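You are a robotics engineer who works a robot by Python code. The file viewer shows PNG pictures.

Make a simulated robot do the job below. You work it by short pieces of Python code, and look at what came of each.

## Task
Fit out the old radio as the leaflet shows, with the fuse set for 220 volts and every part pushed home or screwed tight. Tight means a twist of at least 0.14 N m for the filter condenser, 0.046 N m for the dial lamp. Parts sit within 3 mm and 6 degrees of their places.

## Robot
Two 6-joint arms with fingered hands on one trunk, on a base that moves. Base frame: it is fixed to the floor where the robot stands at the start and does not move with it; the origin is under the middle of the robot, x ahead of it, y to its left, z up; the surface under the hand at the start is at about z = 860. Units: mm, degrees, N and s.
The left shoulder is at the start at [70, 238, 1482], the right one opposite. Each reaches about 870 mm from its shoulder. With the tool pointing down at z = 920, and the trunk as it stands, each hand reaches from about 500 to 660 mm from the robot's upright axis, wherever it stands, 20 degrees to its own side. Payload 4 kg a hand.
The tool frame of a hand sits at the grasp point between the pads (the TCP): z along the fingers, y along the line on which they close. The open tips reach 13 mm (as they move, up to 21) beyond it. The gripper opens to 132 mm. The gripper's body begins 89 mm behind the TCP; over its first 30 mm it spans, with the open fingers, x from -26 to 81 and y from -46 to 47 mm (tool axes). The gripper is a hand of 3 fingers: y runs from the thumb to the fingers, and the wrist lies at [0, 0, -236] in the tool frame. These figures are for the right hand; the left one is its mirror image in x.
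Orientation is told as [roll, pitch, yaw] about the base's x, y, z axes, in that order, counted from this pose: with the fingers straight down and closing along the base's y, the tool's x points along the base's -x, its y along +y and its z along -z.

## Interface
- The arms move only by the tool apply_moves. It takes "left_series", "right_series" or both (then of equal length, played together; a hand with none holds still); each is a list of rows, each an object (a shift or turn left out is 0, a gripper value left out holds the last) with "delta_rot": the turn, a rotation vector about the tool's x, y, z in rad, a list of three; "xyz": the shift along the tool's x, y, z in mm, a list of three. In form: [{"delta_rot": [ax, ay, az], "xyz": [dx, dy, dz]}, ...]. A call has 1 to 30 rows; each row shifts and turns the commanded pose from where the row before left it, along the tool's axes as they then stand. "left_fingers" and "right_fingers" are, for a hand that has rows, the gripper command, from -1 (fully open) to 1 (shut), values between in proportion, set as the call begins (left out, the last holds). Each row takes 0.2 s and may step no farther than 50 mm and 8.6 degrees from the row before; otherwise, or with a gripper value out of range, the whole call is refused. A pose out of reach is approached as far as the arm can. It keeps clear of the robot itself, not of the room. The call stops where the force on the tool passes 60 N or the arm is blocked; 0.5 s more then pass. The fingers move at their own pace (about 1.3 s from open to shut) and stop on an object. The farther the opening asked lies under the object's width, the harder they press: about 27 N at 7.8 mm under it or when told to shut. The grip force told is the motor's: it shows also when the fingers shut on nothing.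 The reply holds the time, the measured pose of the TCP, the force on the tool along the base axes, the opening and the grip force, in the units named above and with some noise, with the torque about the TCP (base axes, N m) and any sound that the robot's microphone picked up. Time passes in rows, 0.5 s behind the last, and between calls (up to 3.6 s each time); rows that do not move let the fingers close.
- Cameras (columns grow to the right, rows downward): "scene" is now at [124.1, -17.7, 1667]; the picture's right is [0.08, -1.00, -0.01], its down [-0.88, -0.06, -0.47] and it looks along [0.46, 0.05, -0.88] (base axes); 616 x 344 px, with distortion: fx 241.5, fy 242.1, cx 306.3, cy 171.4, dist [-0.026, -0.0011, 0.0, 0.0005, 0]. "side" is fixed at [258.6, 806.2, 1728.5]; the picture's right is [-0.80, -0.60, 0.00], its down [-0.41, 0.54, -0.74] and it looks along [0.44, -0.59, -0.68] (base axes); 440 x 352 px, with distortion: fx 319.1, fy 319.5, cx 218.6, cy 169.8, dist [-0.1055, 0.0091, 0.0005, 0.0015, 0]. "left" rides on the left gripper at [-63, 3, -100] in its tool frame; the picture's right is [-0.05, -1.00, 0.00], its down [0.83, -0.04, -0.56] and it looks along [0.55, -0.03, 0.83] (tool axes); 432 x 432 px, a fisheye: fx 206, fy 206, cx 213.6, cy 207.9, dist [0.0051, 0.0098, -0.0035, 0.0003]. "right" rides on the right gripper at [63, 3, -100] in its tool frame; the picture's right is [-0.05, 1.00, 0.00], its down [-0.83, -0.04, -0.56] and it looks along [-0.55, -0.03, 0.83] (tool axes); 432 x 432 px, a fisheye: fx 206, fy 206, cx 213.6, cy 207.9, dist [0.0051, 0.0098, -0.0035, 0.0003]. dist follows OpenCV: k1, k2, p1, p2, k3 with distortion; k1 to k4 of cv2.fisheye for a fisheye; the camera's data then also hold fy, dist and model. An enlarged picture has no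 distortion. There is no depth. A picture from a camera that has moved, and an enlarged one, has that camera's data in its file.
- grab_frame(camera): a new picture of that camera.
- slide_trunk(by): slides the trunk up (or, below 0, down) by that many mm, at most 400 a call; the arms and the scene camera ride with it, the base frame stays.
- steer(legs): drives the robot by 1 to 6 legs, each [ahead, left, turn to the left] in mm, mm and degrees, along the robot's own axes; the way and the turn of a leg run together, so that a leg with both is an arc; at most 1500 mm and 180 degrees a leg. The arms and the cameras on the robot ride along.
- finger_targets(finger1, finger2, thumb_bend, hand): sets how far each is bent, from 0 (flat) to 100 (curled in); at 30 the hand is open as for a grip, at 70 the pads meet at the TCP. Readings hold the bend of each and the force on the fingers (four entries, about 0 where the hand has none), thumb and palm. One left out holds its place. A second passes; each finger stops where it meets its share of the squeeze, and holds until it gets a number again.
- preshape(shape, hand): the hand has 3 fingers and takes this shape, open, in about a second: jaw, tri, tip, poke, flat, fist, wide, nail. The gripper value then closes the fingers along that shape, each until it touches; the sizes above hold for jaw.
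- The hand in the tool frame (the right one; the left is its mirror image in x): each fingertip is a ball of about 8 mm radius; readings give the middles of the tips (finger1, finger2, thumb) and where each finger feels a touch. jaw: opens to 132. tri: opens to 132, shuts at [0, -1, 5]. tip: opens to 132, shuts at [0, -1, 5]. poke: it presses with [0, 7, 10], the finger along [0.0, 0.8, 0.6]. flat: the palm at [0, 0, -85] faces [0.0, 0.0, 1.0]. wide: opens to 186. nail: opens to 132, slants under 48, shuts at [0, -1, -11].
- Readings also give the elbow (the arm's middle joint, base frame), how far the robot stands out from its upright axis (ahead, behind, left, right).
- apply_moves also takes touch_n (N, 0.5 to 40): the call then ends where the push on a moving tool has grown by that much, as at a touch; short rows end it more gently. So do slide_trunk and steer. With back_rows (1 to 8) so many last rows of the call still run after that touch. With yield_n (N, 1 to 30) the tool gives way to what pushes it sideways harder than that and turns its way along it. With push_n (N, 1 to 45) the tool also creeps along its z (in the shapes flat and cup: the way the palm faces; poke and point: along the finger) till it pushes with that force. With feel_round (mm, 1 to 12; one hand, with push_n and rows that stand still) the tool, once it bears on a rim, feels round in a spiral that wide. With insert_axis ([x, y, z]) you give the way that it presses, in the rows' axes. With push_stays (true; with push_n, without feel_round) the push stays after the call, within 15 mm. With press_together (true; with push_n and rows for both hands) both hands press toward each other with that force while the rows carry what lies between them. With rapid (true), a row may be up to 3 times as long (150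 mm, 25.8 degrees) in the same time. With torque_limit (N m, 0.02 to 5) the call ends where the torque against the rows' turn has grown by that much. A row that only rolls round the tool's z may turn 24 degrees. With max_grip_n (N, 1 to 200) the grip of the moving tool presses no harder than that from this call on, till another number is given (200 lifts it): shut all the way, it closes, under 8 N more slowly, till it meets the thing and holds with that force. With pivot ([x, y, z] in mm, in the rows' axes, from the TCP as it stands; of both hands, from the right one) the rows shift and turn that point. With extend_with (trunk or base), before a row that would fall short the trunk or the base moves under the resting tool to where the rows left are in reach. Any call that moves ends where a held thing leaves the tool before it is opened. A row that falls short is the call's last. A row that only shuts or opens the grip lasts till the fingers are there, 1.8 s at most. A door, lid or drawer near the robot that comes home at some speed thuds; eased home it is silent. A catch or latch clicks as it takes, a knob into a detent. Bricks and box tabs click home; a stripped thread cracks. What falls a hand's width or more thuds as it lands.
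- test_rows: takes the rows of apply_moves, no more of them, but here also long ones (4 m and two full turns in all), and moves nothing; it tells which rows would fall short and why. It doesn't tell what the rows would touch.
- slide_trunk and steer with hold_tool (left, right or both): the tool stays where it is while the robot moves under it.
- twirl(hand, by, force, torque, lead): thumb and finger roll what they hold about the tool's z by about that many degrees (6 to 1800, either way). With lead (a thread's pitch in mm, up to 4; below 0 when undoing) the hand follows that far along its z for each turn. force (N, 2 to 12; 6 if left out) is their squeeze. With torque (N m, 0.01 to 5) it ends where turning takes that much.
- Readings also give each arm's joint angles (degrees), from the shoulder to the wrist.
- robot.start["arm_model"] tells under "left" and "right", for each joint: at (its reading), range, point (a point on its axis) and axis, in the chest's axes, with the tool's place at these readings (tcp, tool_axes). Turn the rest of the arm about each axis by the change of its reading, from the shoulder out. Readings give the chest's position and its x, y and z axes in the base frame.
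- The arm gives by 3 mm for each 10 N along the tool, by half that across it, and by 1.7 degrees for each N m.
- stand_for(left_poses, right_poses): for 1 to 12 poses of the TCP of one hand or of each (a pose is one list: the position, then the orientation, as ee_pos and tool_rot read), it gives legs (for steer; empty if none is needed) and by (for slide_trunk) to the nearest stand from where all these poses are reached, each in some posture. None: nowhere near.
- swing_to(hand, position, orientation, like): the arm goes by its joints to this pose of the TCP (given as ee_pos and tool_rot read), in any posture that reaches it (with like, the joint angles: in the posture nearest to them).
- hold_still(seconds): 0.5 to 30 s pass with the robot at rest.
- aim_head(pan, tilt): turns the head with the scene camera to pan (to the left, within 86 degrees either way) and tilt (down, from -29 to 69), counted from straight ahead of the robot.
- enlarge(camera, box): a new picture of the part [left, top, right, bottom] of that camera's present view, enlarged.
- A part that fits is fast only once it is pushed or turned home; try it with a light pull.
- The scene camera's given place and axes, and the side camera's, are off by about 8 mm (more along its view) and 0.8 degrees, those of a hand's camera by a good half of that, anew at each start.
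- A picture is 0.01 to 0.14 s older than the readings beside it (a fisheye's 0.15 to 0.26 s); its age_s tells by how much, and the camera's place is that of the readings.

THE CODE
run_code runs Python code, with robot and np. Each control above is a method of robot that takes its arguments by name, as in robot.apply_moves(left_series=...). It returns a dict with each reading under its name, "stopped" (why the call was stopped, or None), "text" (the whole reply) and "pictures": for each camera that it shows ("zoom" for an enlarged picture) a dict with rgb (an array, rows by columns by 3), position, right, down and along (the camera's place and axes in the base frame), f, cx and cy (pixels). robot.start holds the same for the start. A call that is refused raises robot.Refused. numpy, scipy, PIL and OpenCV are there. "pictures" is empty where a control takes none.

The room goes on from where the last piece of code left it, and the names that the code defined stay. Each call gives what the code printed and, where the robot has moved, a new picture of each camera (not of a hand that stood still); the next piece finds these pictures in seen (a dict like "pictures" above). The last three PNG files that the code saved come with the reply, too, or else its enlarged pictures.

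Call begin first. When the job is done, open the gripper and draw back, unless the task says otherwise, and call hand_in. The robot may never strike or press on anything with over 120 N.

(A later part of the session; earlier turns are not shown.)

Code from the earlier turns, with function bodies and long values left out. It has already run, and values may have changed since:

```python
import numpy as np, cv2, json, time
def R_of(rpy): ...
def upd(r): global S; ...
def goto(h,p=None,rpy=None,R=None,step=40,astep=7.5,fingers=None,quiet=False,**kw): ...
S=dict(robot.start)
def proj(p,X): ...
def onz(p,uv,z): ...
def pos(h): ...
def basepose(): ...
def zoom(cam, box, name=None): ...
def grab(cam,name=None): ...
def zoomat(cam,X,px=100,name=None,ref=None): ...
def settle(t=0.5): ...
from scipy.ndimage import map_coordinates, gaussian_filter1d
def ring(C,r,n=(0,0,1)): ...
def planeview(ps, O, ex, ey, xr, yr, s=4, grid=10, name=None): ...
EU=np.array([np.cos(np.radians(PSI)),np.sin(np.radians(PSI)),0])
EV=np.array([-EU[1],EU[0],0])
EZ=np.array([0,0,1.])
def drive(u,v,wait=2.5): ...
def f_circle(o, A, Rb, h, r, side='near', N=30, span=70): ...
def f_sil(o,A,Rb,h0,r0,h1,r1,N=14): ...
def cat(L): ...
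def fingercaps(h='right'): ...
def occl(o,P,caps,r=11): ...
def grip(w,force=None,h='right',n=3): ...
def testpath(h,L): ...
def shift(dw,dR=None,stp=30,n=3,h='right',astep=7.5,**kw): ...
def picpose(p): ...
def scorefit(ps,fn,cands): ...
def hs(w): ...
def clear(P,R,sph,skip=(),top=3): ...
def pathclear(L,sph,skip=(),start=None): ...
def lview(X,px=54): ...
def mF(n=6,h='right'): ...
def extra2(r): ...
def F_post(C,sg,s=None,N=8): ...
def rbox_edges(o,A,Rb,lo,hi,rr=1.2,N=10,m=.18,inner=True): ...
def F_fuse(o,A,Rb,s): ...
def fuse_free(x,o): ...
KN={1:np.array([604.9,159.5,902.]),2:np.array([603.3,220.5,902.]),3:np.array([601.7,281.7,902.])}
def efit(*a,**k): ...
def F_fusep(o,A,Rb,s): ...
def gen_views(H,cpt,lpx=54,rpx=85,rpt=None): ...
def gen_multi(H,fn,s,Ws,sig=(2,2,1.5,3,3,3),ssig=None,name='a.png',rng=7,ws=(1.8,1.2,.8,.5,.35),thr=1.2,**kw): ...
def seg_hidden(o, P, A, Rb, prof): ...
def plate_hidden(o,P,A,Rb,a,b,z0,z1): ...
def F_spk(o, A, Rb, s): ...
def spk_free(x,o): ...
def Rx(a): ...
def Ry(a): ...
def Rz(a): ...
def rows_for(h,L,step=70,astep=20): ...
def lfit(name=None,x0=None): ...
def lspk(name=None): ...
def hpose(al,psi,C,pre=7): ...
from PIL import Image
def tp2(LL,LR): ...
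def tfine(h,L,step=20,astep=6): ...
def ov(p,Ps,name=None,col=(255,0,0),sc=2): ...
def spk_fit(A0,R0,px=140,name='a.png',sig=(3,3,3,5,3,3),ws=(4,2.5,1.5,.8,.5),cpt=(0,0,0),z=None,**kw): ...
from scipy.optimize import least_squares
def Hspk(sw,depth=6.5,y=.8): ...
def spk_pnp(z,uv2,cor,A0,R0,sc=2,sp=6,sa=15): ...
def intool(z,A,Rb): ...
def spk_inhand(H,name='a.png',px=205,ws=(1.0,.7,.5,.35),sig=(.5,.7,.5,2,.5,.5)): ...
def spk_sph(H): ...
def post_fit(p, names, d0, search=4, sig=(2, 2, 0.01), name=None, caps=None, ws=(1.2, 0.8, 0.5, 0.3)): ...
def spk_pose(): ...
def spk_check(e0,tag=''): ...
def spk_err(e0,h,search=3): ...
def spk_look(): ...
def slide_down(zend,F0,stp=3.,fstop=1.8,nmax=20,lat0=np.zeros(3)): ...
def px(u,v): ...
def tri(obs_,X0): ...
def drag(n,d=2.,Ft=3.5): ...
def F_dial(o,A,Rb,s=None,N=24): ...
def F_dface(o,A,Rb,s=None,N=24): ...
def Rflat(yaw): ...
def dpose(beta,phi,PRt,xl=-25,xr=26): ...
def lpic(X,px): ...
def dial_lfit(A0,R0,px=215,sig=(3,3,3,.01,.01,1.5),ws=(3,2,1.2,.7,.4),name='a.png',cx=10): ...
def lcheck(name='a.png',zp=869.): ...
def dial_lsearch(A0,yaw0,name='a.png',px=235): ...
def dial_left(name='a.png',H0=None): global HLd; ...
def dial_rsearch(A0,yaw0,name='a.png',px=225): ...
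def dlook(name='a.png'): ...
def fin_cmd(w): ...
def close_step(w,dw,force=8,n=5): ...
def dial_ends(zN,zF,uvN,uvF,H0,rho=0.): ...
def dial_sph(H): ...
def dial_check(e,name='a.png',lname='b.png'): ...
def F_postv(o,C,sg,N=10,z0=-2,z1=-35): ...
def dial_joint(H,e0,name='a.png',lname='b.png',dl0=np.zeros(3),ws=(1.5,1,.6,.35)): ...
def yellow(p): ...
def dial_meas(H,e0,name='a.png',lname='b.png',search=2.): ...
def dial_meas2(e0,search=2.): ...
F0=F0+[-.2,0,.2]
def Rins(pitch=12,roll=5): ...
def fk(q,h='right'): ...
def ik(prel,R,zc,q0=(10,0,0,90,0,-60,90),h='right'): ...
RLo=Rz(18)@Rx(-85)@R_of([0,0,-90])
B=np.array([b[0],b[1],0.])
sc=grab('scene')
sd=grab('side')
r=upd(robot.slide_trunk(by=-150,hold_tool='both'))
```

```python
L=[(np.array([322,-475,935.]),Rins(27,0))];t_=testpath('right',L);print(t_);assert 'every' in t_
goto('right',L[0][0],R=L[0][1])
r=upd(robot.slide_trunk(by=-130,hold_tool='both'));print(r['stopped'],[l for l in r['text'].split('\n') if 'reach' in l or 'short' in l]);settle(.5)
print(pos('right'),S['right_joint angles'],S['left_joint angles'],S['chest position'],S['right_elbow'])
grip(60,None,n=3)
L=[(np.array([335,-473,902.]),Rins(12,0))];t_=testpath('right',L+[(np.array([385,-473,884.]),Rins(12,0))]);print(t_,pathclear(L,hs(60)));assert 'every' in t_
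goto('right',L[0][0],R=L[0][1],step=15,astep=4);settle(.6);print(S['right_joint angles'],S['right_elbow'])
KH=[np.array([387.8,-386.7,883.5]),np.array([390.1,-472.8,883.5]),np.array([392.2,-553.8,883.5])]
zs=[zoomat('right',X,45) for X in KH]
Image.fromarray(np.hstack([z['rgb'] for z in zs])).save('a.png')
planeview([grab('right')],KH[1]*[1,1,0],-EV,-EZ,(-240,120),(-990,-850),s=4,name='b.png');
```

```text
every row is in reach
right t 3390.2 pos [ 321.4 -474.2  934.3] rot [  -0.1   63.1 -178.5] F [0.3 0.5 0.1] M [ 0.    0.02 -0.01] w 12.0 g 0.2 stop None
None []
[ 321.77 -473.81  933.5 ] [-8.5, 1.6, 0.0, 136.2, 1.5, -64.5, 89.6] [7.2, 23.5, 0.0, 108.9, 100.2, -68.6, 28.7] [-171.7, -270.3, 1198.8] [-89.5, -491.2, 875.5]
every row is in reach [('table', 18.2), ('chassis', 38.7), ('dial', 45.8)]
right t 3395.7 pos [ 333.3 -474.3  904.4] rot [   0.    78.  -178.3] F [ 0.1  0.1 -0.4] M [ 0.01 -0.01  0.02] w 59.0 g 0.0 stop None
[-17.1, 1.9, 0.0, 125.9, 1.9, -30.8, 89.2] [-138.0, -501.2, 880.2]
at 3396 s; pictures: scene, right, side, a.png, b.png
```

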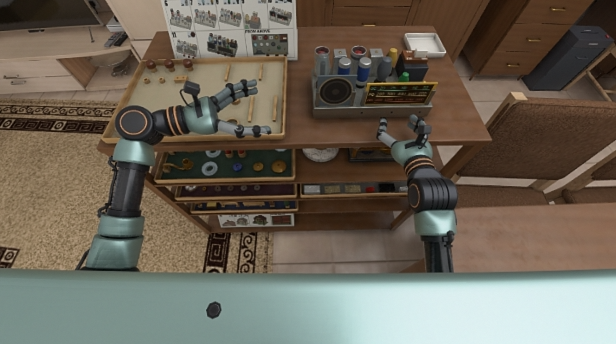

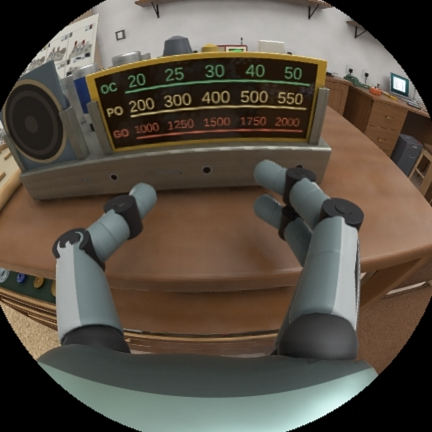

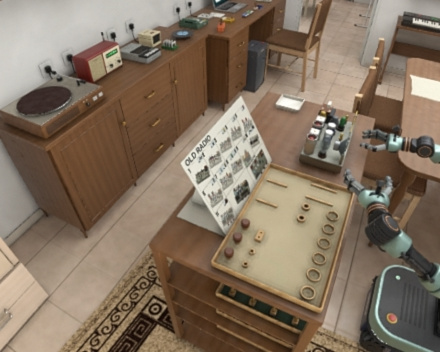

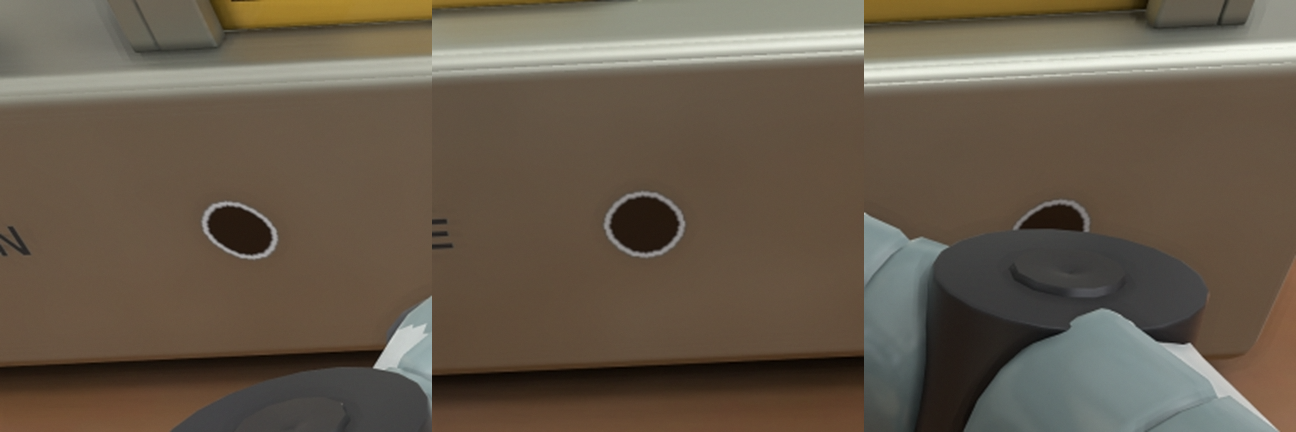

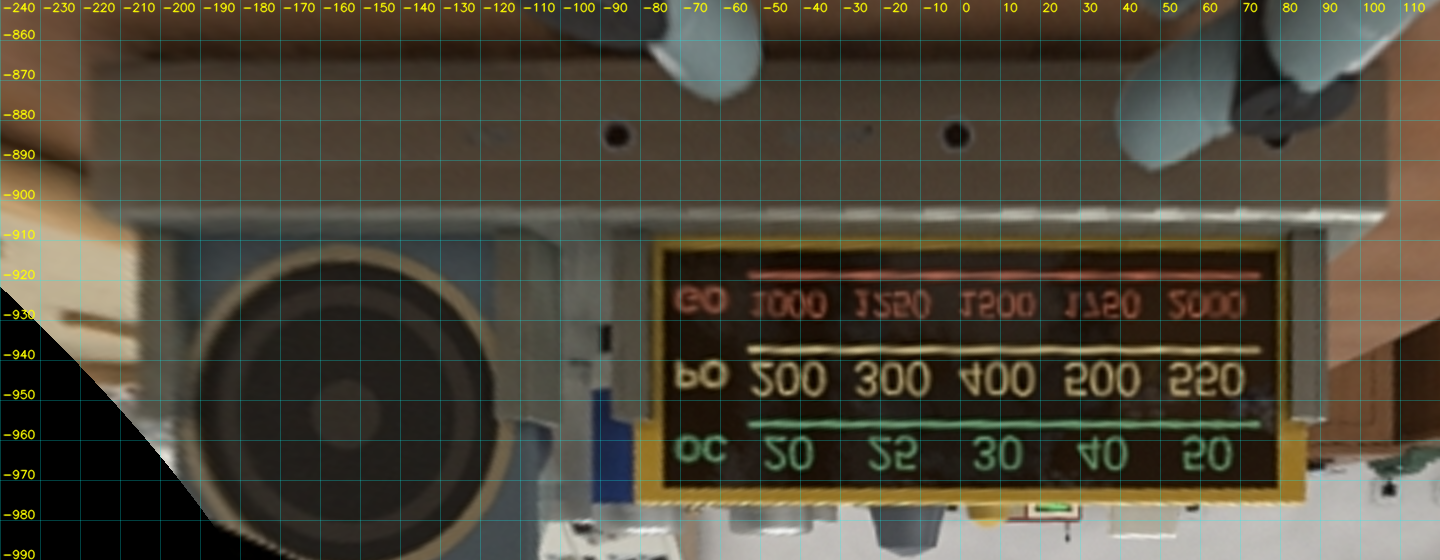

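```python
RLo2=Rz(15)@Rx(-88)@R_of([0,0,-90])
L=[(B+[520,70,945],RLo2)];t_=testpath('left',L);print(t_);assert 'every' in t_
goto('left',L[0][0],R=L[0][1],step=15);print(S['left_joint angles'],S['left_elbow'])
HV=[zs[0],zs[1]];HK=[0,1]
grip(100,None,n=3)
for v_,z_ in((-430,935),(-530,903)):
    L=[(np.array([325,v_,z_]),Rins(12,0))];t_=testpath('right',L);print(t_,pathclear(L,hs(100)))
    if 'every' not in t_: continue
    goto('right',L[0][0],R=L[0][1],step=15);settle(.6)
    for k in range(3): HV.append(zoomat('right',KH[k],45));HK.append(k)
Image.fromarray(np.vstack([np.hstack([z['rgb'] for z in HV[2:5]]),np.hstack([z['rgb'] for z in HV[5:8]])])).save('a.png')
ov(lview(KH[1]+[-15,0,5],60),[],'b.png');
```

```text
every row is in reach
left t 3398.4 pos [ 309.2 -156.6  946. ] rot [  9.6 -88.2 -85.2] F [-0.3 -0.4  0.7] M [-0.04  0.05 -0.01] w 119.7 g 0.0 stop None
[9.1, 13.1, 0.0, 96.4, 98.1, -75.0, 15.9] [-74.6, 74.5, 891.1]
right hand would fall short: row 1 (row 1: the arm would meet the robot's body; short by 20.0 mm and 0.0 degrees; the last pose is in reach with the trunk moved by 150.0 mm; with extend_with the robot looks for a place from which the rows are in reach) [('table', 20.8), ('chassis', 40.6), ('dial', 47.2)]
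every row is in reach [('table', 19.2), ('chassis', 40.6), ('dial', 47.2)]
right t 3401.3 pos [ 324.7 -529.3  902.5] rot [  -0.9   77.9 -179.4] F [-0.7  0.3 -0.6] M [0.02 0.02 0.03] w 98.3 g 0.0 stop None
Traceback (most recent call last):
  File "code327", line 11, in <module>
    Image.fromarray(np.vstack([np.hstack([z['rgb'] for z in HV[2:5]]),np.hstack([z['rgb'] for z in HV[5:8]])])).save('a.png')
                                                                      ~~~~~~~~~^^^^^^^^^^^^^^^^^^^^^^^^^^^^^
ValueError: need at least one array to concatenate
at 3402 s; pictures: scene, right, left, side, 6453_zoom.png, 6455_zoom.png, 6457_zoom.png
```

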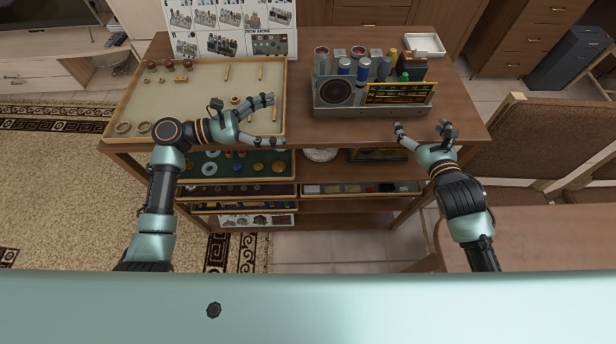

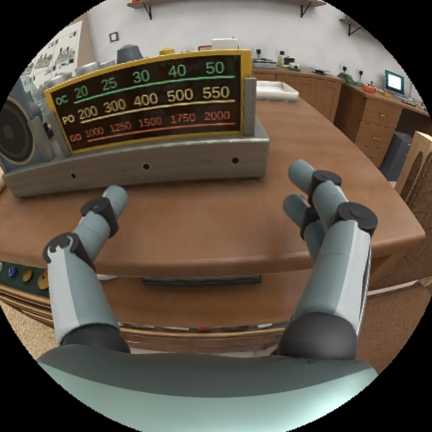

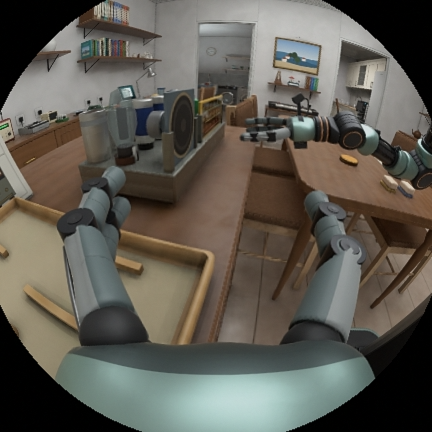

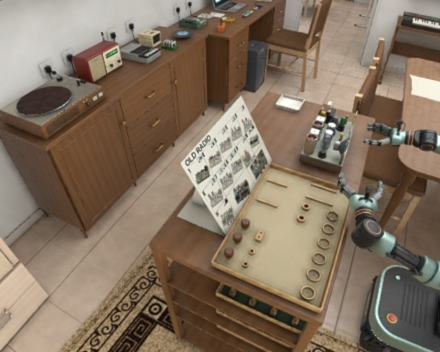

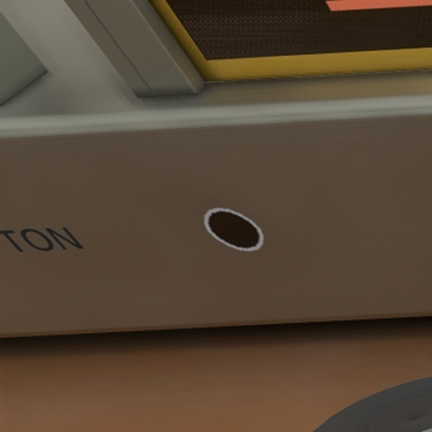

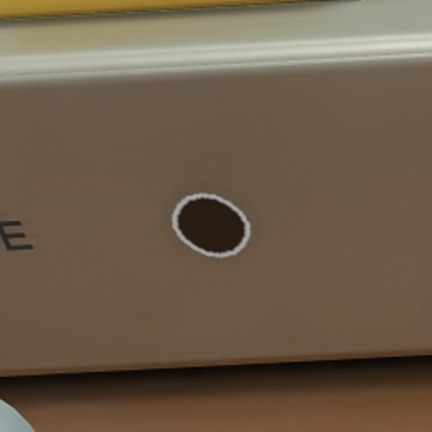

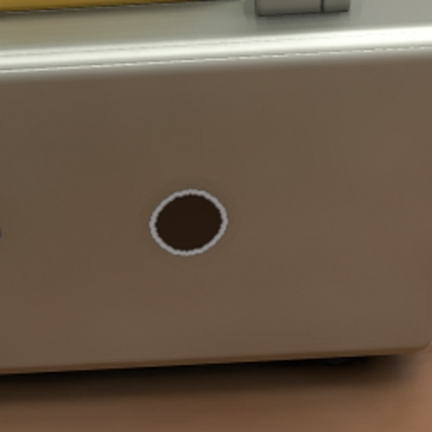

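```python
RH_=np.stack([EZ,-EV,EU],1);print(np.linalg.det(RH_))
def F_ring(C,r,N=40,RB_=None):
    a=np.linspace(0,2*np.pi,N,endpoint=False);c,s=np.cos(a)[:,None],np.sin(a)[:,None];return C+r*(c*EZ+s*EV),-s*EZ+c*EV
def hole_fit(p,C0,r=None,search=5,ws=(1,.6,.35)):
    im=cv2.GaussianBlur(p['rgb'].astype(np.float32).mean(2),(0,0),1)
    def sc(c):
        f=lambda r_:map_coordinates(im,proj(p,F_ring(C0+c[0]*EV+c[1]*EZ,r_,24)[0]).T[::-1],order=1)
        return np.sort(f(3.75)-f(2.6))[8:].mean()
    cs=[(i,j) for i in np.arange(-search,search+.1,.35) for j in np.arange(-search,search+.1,.35)];c=cs[int(np.argmax([sc(c) for c in cs]))];C=C0+c[0]*EV+c[1]*EZ
    x=efit([p],lambda x,o:F_ring(C+x[0]*EV+x[1]*EZ,(r or 3.4)+x[2]),[0]*3,[1,1,.5 if r is None else .001],ws=(.45,.3),thr=1.2,verbose=False)
    return C+x[0]*EV+x[1]*EZ,(r or 3.4)+x[2]
ims=[];HC={0:[],1:[],2:[]}
for p,k in zip(HV,HK):
    C,r_=hole_fit(p,KH[k]);print(k,C.round(2),round(r_,2),p['position'].round(0));HC[k].append((p,C));ims.append(ov(p,[F_ring(C,r_)[0]],sc=1))
for k in(0,1):
    X=least_squares(lambda X:np.concatenate([proj(p,X[None])[0]-proj(p,C[None])[0] for p,C in HC[k]]),KH[k]).x;print('tri',k,X.round(2))
Image.fromarray(np.hstack(ims)).save('a.png')
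ov(lview(KH[1]+[-15,0,5],60),[],'b.png');
```

```text
1.0
0 [ 387.81 -387.21  883.12] 3.52 [ 249. -485.  981.]
1 [ 390.08 -472.22  883.16] 3.53 [ 249. -485.  981.]
0 [ 387.77 -385.54  883.77] 3.52 [ 239. -538.  981.]
1 [ 390.05 -470.91  883.77] 3.55 [ 239. -538.  981.]
2 [ 392.14 -551.45  883.84] 3.55 [ 239. -538.  981.]
tri 0 [ 381.88 -391.43  887.43]
tri 1 [ 386.1  -472.6   886.11]
at 3402 s; pictures: b.png
```

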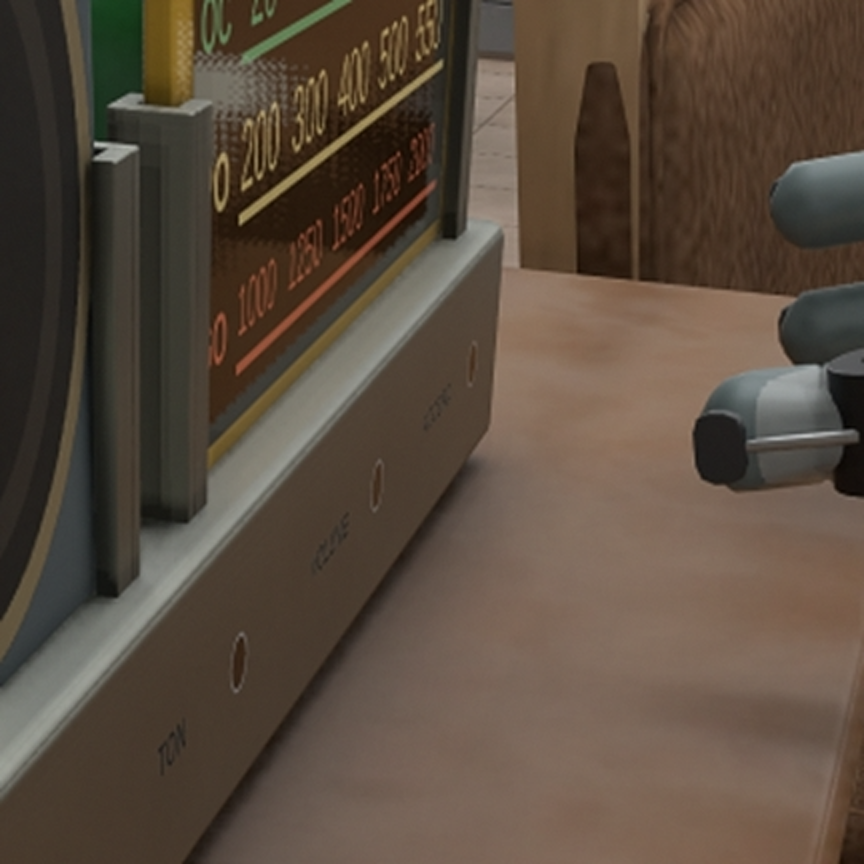

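```python
KH=[np.array([387.8,-386.6,883.5]),np.array([390.1,-471.8,883.5]),np.array([392.2,-552.4,883.5])]
Rpk=Ry(-12)@R_of([0,0,0])
for pitch,roll in((12,0),(12,5),(12,9),(15,5),(15,9)):
    R=Rins(pitch,roll);P=KH[1]-EU*11-R@[0,0,4.7];print(pitch,roll,clear(P,R,hs(21),top=2),clear(P,R,hs(38),top=2))
def Bnow():
    global B
    b=basepose();B=np.array([b[0],b[1],0.]);return B
def to_tray(vb):
    Bnow();L=[(B+[520,-265,930],Rins(12,0))];t_=testpath('right',L);c=pathclear(L,hs(60));print(t_,c);assert 'every' in t_
    goto('right',L[0][0],R=L[0][1],step=20,quiet=True)
    r=upd(robot.slide_trunk(by=250));settle(.5)
    drive(B[0],vb,wait=1);drive(-28,vb);Bnow()
    L=[(B+[590,-250,1010],Rins(78,0))];t_=testpath('right',L);print(t_);assert 'every' in t_
    goto('right',L[0][0],R=L[0][1],quiet=True)
    goto('right',L[0][0],R=Ry(-12)@R_of([0,0,-90]),quiet=True);goto('right',L[0][0],R=Rpk);print(S['right_joint angles'])
to_tray(415)
print(KN)
z=zoomat('right',np.array([603,220,890.]),170);ov(z,[],'a.png')
ov(zoomat('scene',np.array([680,215,905.]),60),[],'b.png');
```

```text
12 0 [('chassis', -1.3), ('table', 0.7)] [('chassis', -1.3), ('table', 0.7)]
12 5 [('chassis', -1.3), ('table', -0.9)] [('table', -1.6), ('chassis', -1.3)]
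12 9 [('table', -2.9), ('chassis', -1.3)] [('table', -4.2), ('chassis', -1.3)]
15 5 [('chassis', -1.8), ('table', -0.7)] [('chassis', -1.8), ('table', -1.5)]
15 9 [('table', -2.0), ('chassis', -1.8)] [('table', -3.4), ('chassis', -1.8)]
every row is in reach [('table', 19.0), ('chassis', 50.6), ('post4', 54.9)]
base [-213.34  414.94    0.2 ]
base [-25.87 414.98  -0.4 ]
every row is in reach
right t 3425.5 pos [ 563.4  163.7 1012.3] rot [  0.  -12.2   0.5] F [ 0.9 -0.6 -0.1] M [-0.04 -0.   -0.01] w 98.3 g 0.1 stop None
[25.0, 1.7, 0.0, 84.3, 1.9, -96.9, -90.9]
{1: array([604.9, 159.5, 902. ]), 2: array([603.3, 220.5, 902. ]), 3: array([601.7, 281.7, 902. ])}
at 3425 s; pictures: scene, right, left, side, a.png, b.png
```

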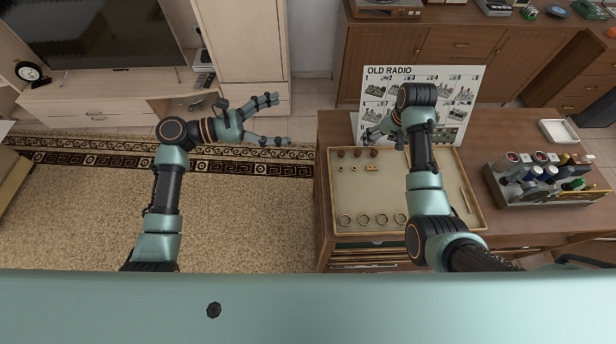

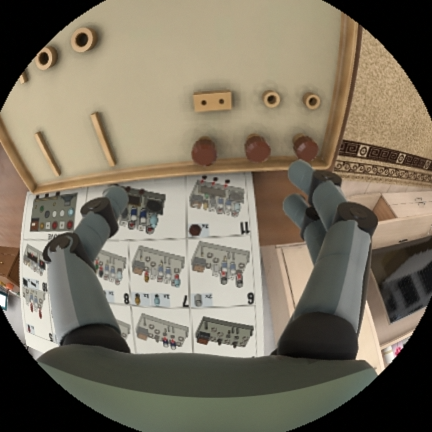

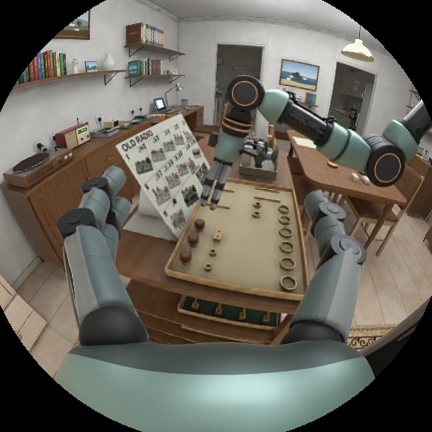

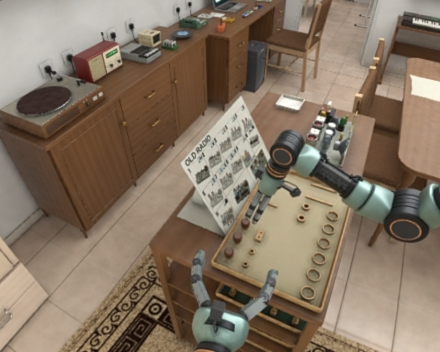

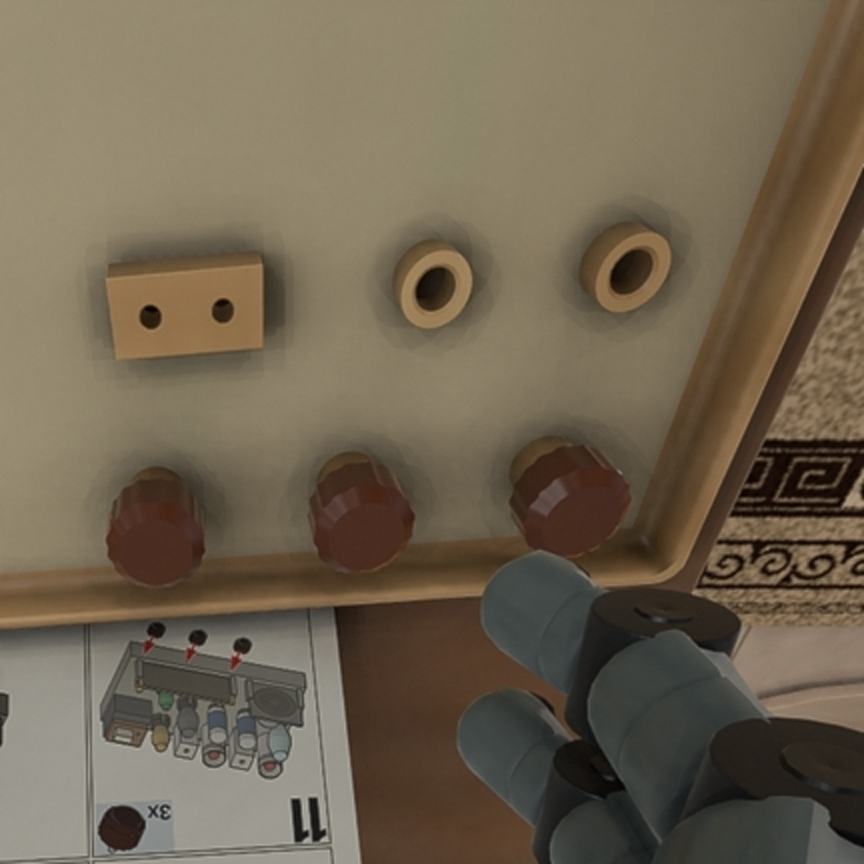

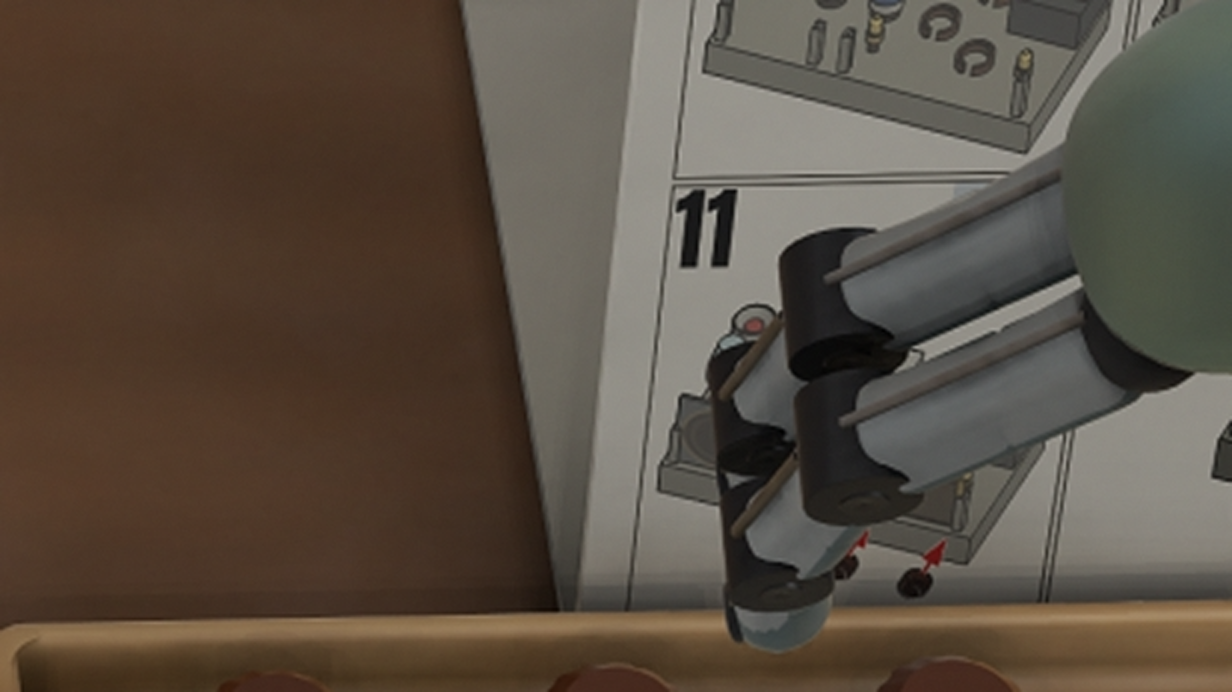

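```python
grip(44,None,n=5)
K=KN[1].copy()
L=[(K+[-6,0,32],Rpk)];print(testpath('right',L+[(K+[-1,0,-6],Rpk)]),pathclear(L,hs(44)),clear(K+[-1,0,-6],Rpk,hs(44),top=5,skip=('t_k1',)))
goto('right',L[0][0],R=Rpk,step=20);settle(.6)
kv=[zoomat('right',K-[0,0,12],62)]
ov(kv[0],[ring(K,10.8),ring(K-[0,0,3.5],14.3),ring(K-[0,0,19],14.3)],'a.png')
ov(zoomat('side',K-[0,0,15],18),[],'b.png');ov(lview(K-[0,0,15],20),[],'c.png');
```

```text
every row is in reach [('t_kt2', 24.2), ('t_k2', 24.9), ('t_kt1', 25.2)] [('t_k2', -1.5), ('t_kt2', 0.2), ('rimB', 9.4), ('t_kt1', 10.7), ('tray', 12.8)]
right t 3429.2 pos [599.6 162.1 932.8] rot [ -0.1 -12.    0.2] F [ 0.7 -0.1  0.9] M [-0.01  0.   -0.02] w 43.4 g 0.1 stop None
at 3430 s; pictures: scene, right, side, a.png, b.png, c.png
```

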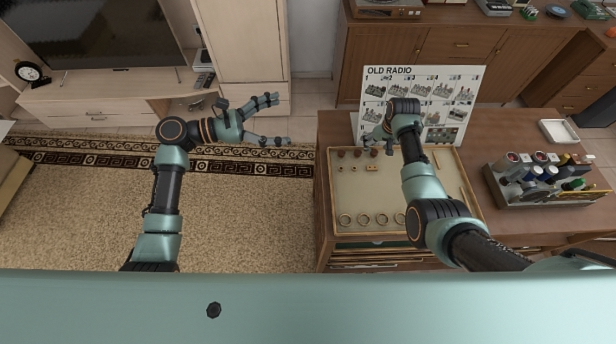

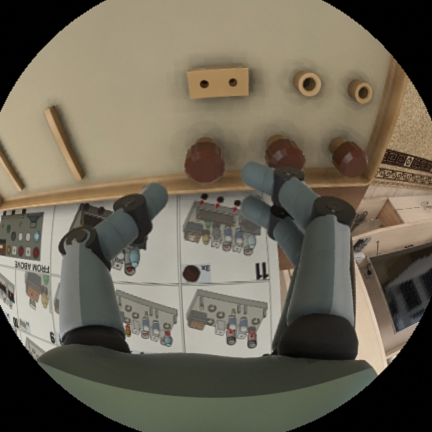

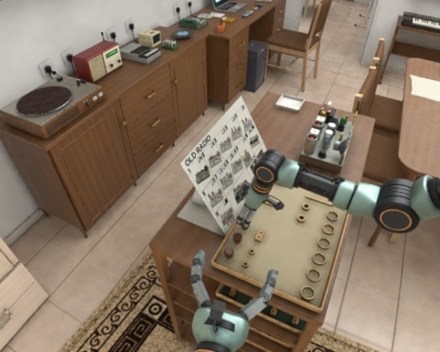

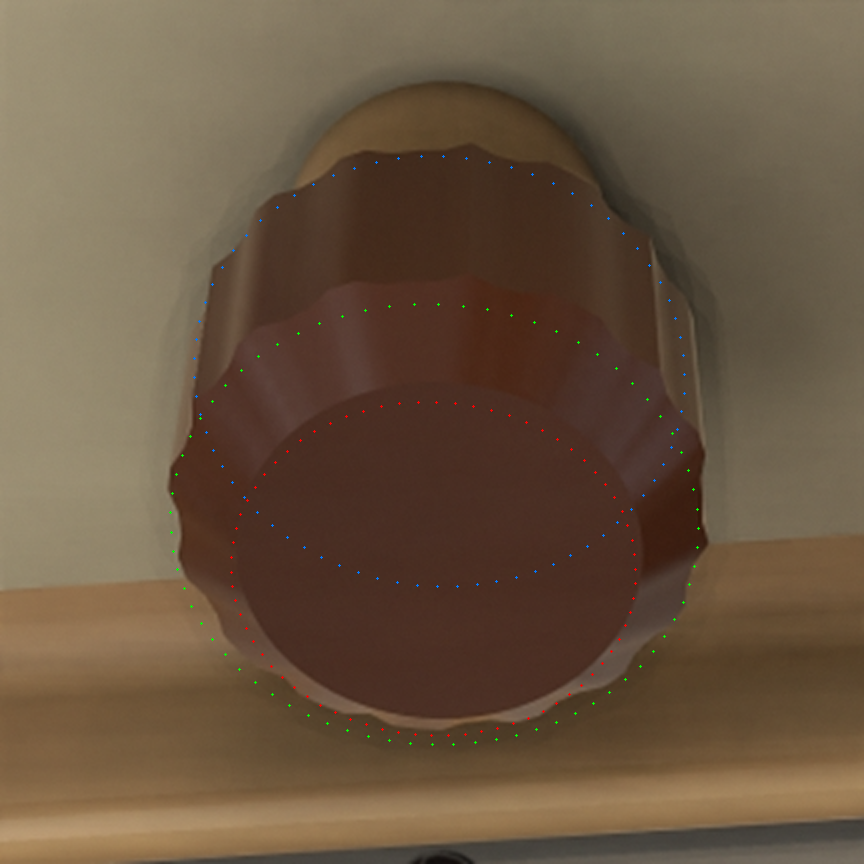

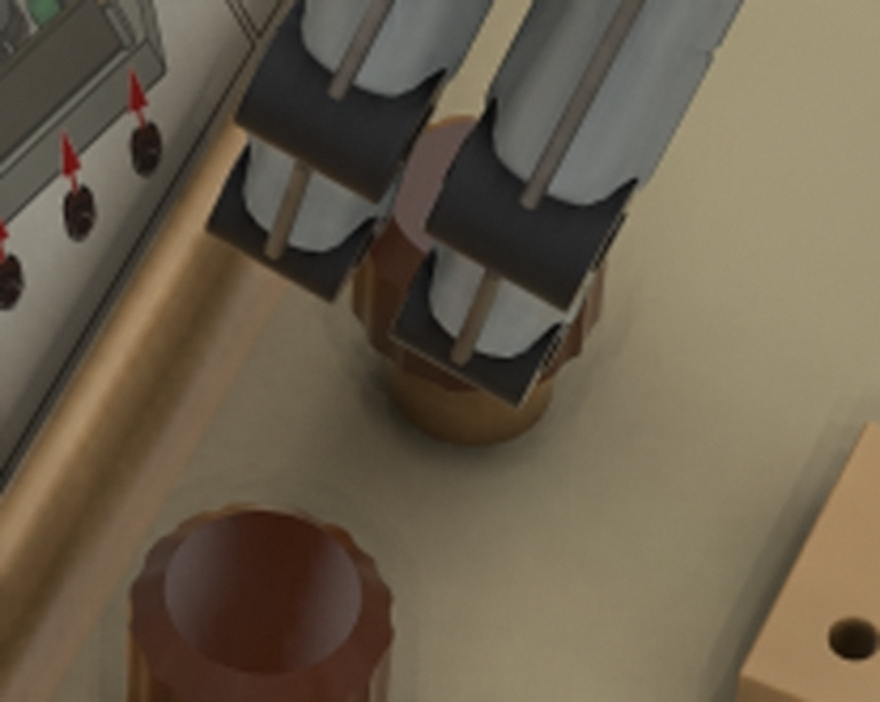

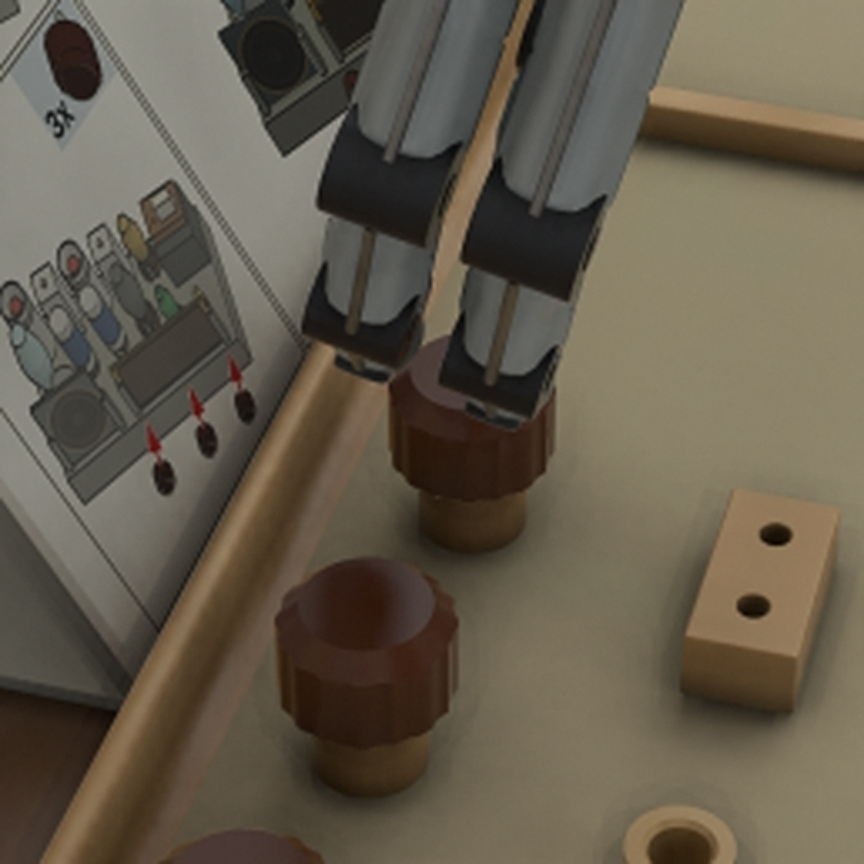

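```python
KS=np.array([10.8,14.3,3.4,17.2,3.0,32.])
RKd=np.array([[-1,0,0],[0,1,0],[0,0,-1.]])
def F_knob(o,A,Rb,s=None,shaft=False):
    r0,r1,hc,hb,rs,hs_=KS if s is None else s;ob=Rb.T@(o-A)
    F=[f_sil(o,A,Rb,hc+1,r1+.15,hb-1,r1+.15,N=7),f_circle(o,A,Rb,hb,r1-.1,N=20,span=60)]
    if ob[2]<-8: F.append(f_circle(o,A,Rb,0,r0,'all',N=48))
    if shaft:
        G=cat([f_sil(o,A,Rb,hb+.5,rs,hs_-1.2,rs,N=12),f_circle(o,A,Rb,hs_-.4,rs-.3,N=10,span=70)])
        h=seg_hidden(o,G[0],A,Rb,([0,hc,hb],[r0,r1+.4,r1+.4]));F.append((G[0]+1e4*h[:,None]*(o-A)/np.linalg.norm(o-A),G[1]))
    return cat(F)
def knob_find(K0,name='a.png',search=3.,px=70,zs=.01):
    z=zoomat('right',K0-[0,0,8],px);caps=fingercaps()
    Pq=F_knob(z['position'],K0,RKd)[0];Pq=Pq[~occl(z['position'],Pq,caps,9)]
    c=scorefit([z],lambda c,o:(Pq+[c[0],c[1],0],),[np.array([i,j]) for i in np.arange(-search,search+.1,.4) for j in np.arange(-search,search+.1,.4)]);K0=K0+[c[0],c[1],0]
    x=efit([z],lambda x,o:F_knob(o,K0+x[:3],RKd,KS+[x[3],0,0,x[4],0,0]),[0]*5,[1,1,zs,.2,.6],ws=(.9,.6,.4),caps=caps,thr=1.0,verbose=False)
    K1=K0+x[:3];ov(z,[F_knob(z['position'],K1,RKd,KS+[x[3],0,0,x[4],0,0])[0]],name);P,R=picpose(z);print('knob',K1.round(2),x[3:].round(2),'in tool',(R.T@(K1-P)).round(2));return K1,P,R
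def knob_pick_pose(K1,depth=8.5): return K1-[0,0,depth]-Rpk@[0,1.75+.8,4.7]
grip(34,None,n=5)
K1,P,R=knob_find(K)
shift(knob_pick_pose(K1)+[0,0,19]-P,Rpk@R.T,stp=4,n=5)
K1,P,R=knob_find(K1,search=2);print(knob_pick_pose(K1)-P,S['right_fingertips'])
ov(lview(K-[0,0,10],20),[],'c.png');
```

```text
knob [603.64 159.91 902.  ] [-0.02  0.6 ] in tool [ 3.5   0.43 34.1 ]
knob [602.46 160.01 902.  ] [-0.23 -0.32] in tool [ 3.45  1.8  13.12]
[ -1.6   -0.73 -17.45] [[12.4, 24.1, 5.2], [-12.6, 25.0, 5.3], [0.2, -26.3, 3.8]]
at 3434 s; pictures: scene, right, side, a.png, c.png
```

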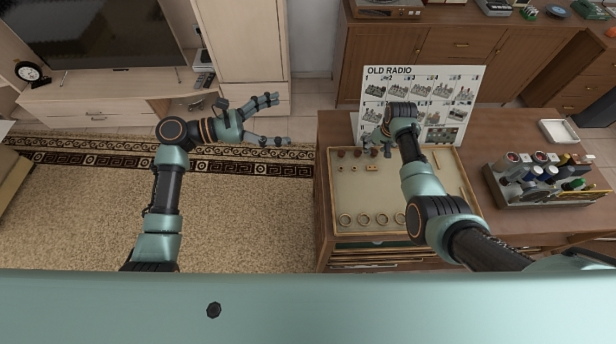

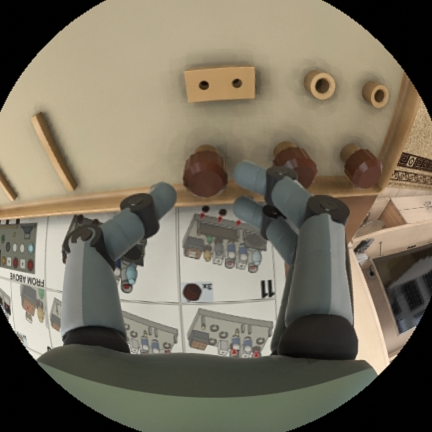

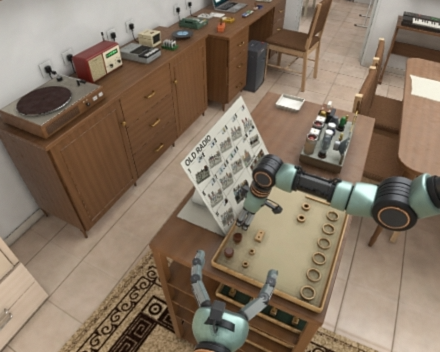

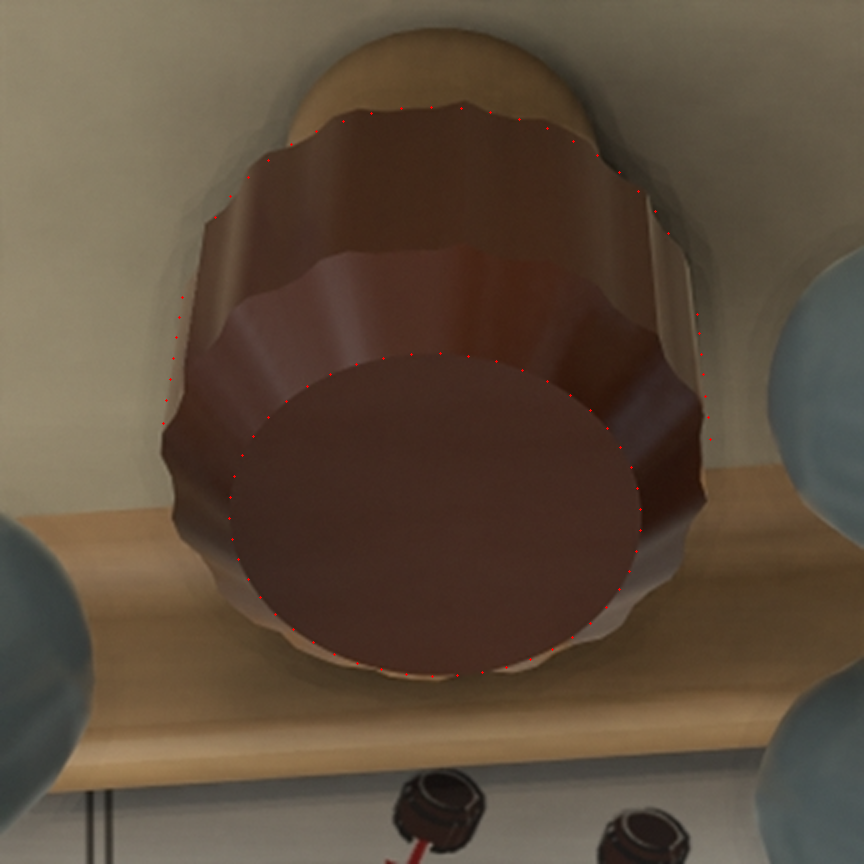

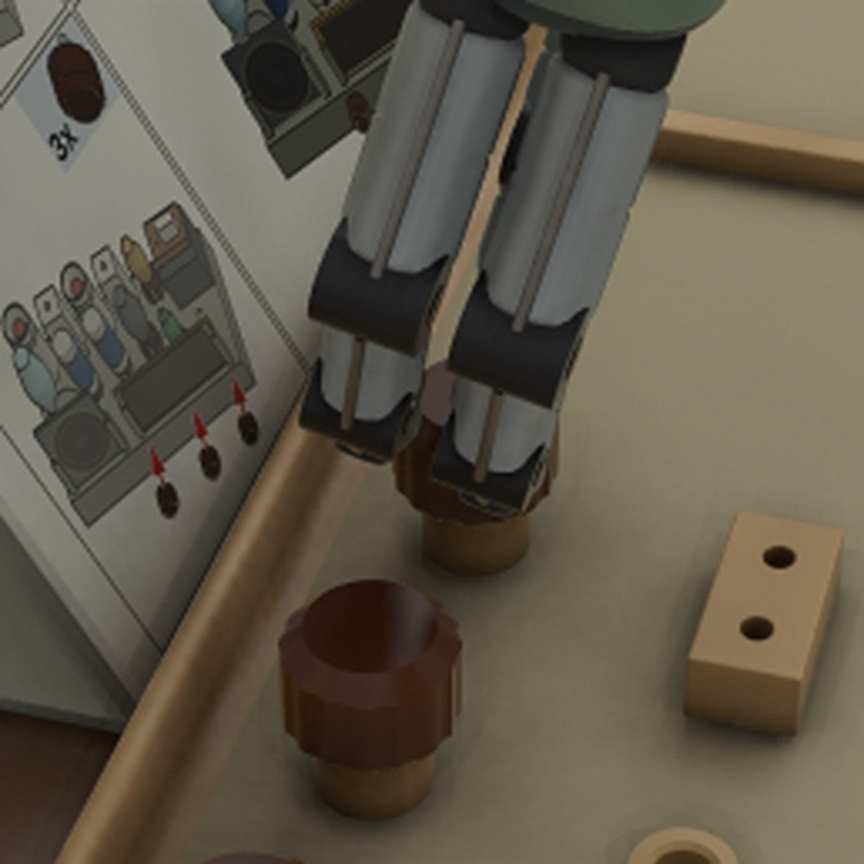

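```python
KS[0]=10.7;KS[1]=14.15
def knob_down(K1):
    global F0
    P,R=picpose(grab('right'));F0=mF(4);d=knob_pick_pose(K1)-P
    r=shift(d*[.7,.8,1],stp=2.5,n=5,touch_n=3);extra2(r);print(mF(4)-F0)
    for i in range(2):
        K1,P,R=knob_find(K1,search=1.5,px=80);d=knob_pick_pose(K1)-P;print('err',d.round(2))
        if np.linalg.norm(d[:2])<.9 and abs(d[2])<1.1 or i==1: break
        shift(d*.7,stp=1.5,n=5)
    return K1
K1=knob_down(K1)
r=grip(None,6,n=14);print(S['right_width'],S['right_finger forces'],S['right_fingertips'],mF(4)-F0);extra2(r)
r=grip(None,20,n=10);print(S['right_width'],S['right_finger forces'],S['right_fingertips'],mF(4)-F0);extra2(r)
K2,P,R=knob_find(K1,search=1.5,px=80,name='b.png')
```

```text
[0.36 0.28 0.08]
knob [602.25 160.97 902.  ] [-0.08  0.23] in tool [-1.92  3.54 -3.81]
err [0.1  0.98 0.23]
knob [602.24 160.99 902.  ] [-0.08  0.17] in tool [-1.91  3.57 -3.82]
err [0.09 1.01 0.23]
21.3 [1.6, 2.4, 0.1, 0.0, 3.9, 0.0] [[12.3, 16.7, 4.7], [-12.7, 18.7, 6.2], [0.8, -21.0, 3.5]] [ 0.27  0.32 -0.03]
21.6 [4.6, 7.8, 0.0, 0.0, 12.7, 0.0] [[11.6, 15.9, 5.8], [-12.0, 19.6, 5.0], [0.8, -19.7, 3.3]] [ 0.15  0.19 -0.36]
knob [602.53 160.04 902.  ] [0.07 0.26] in tool [-2.15  2.21 -3.36]
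at 3447 s; pictures: scene, right, side, a.png, b.png
```

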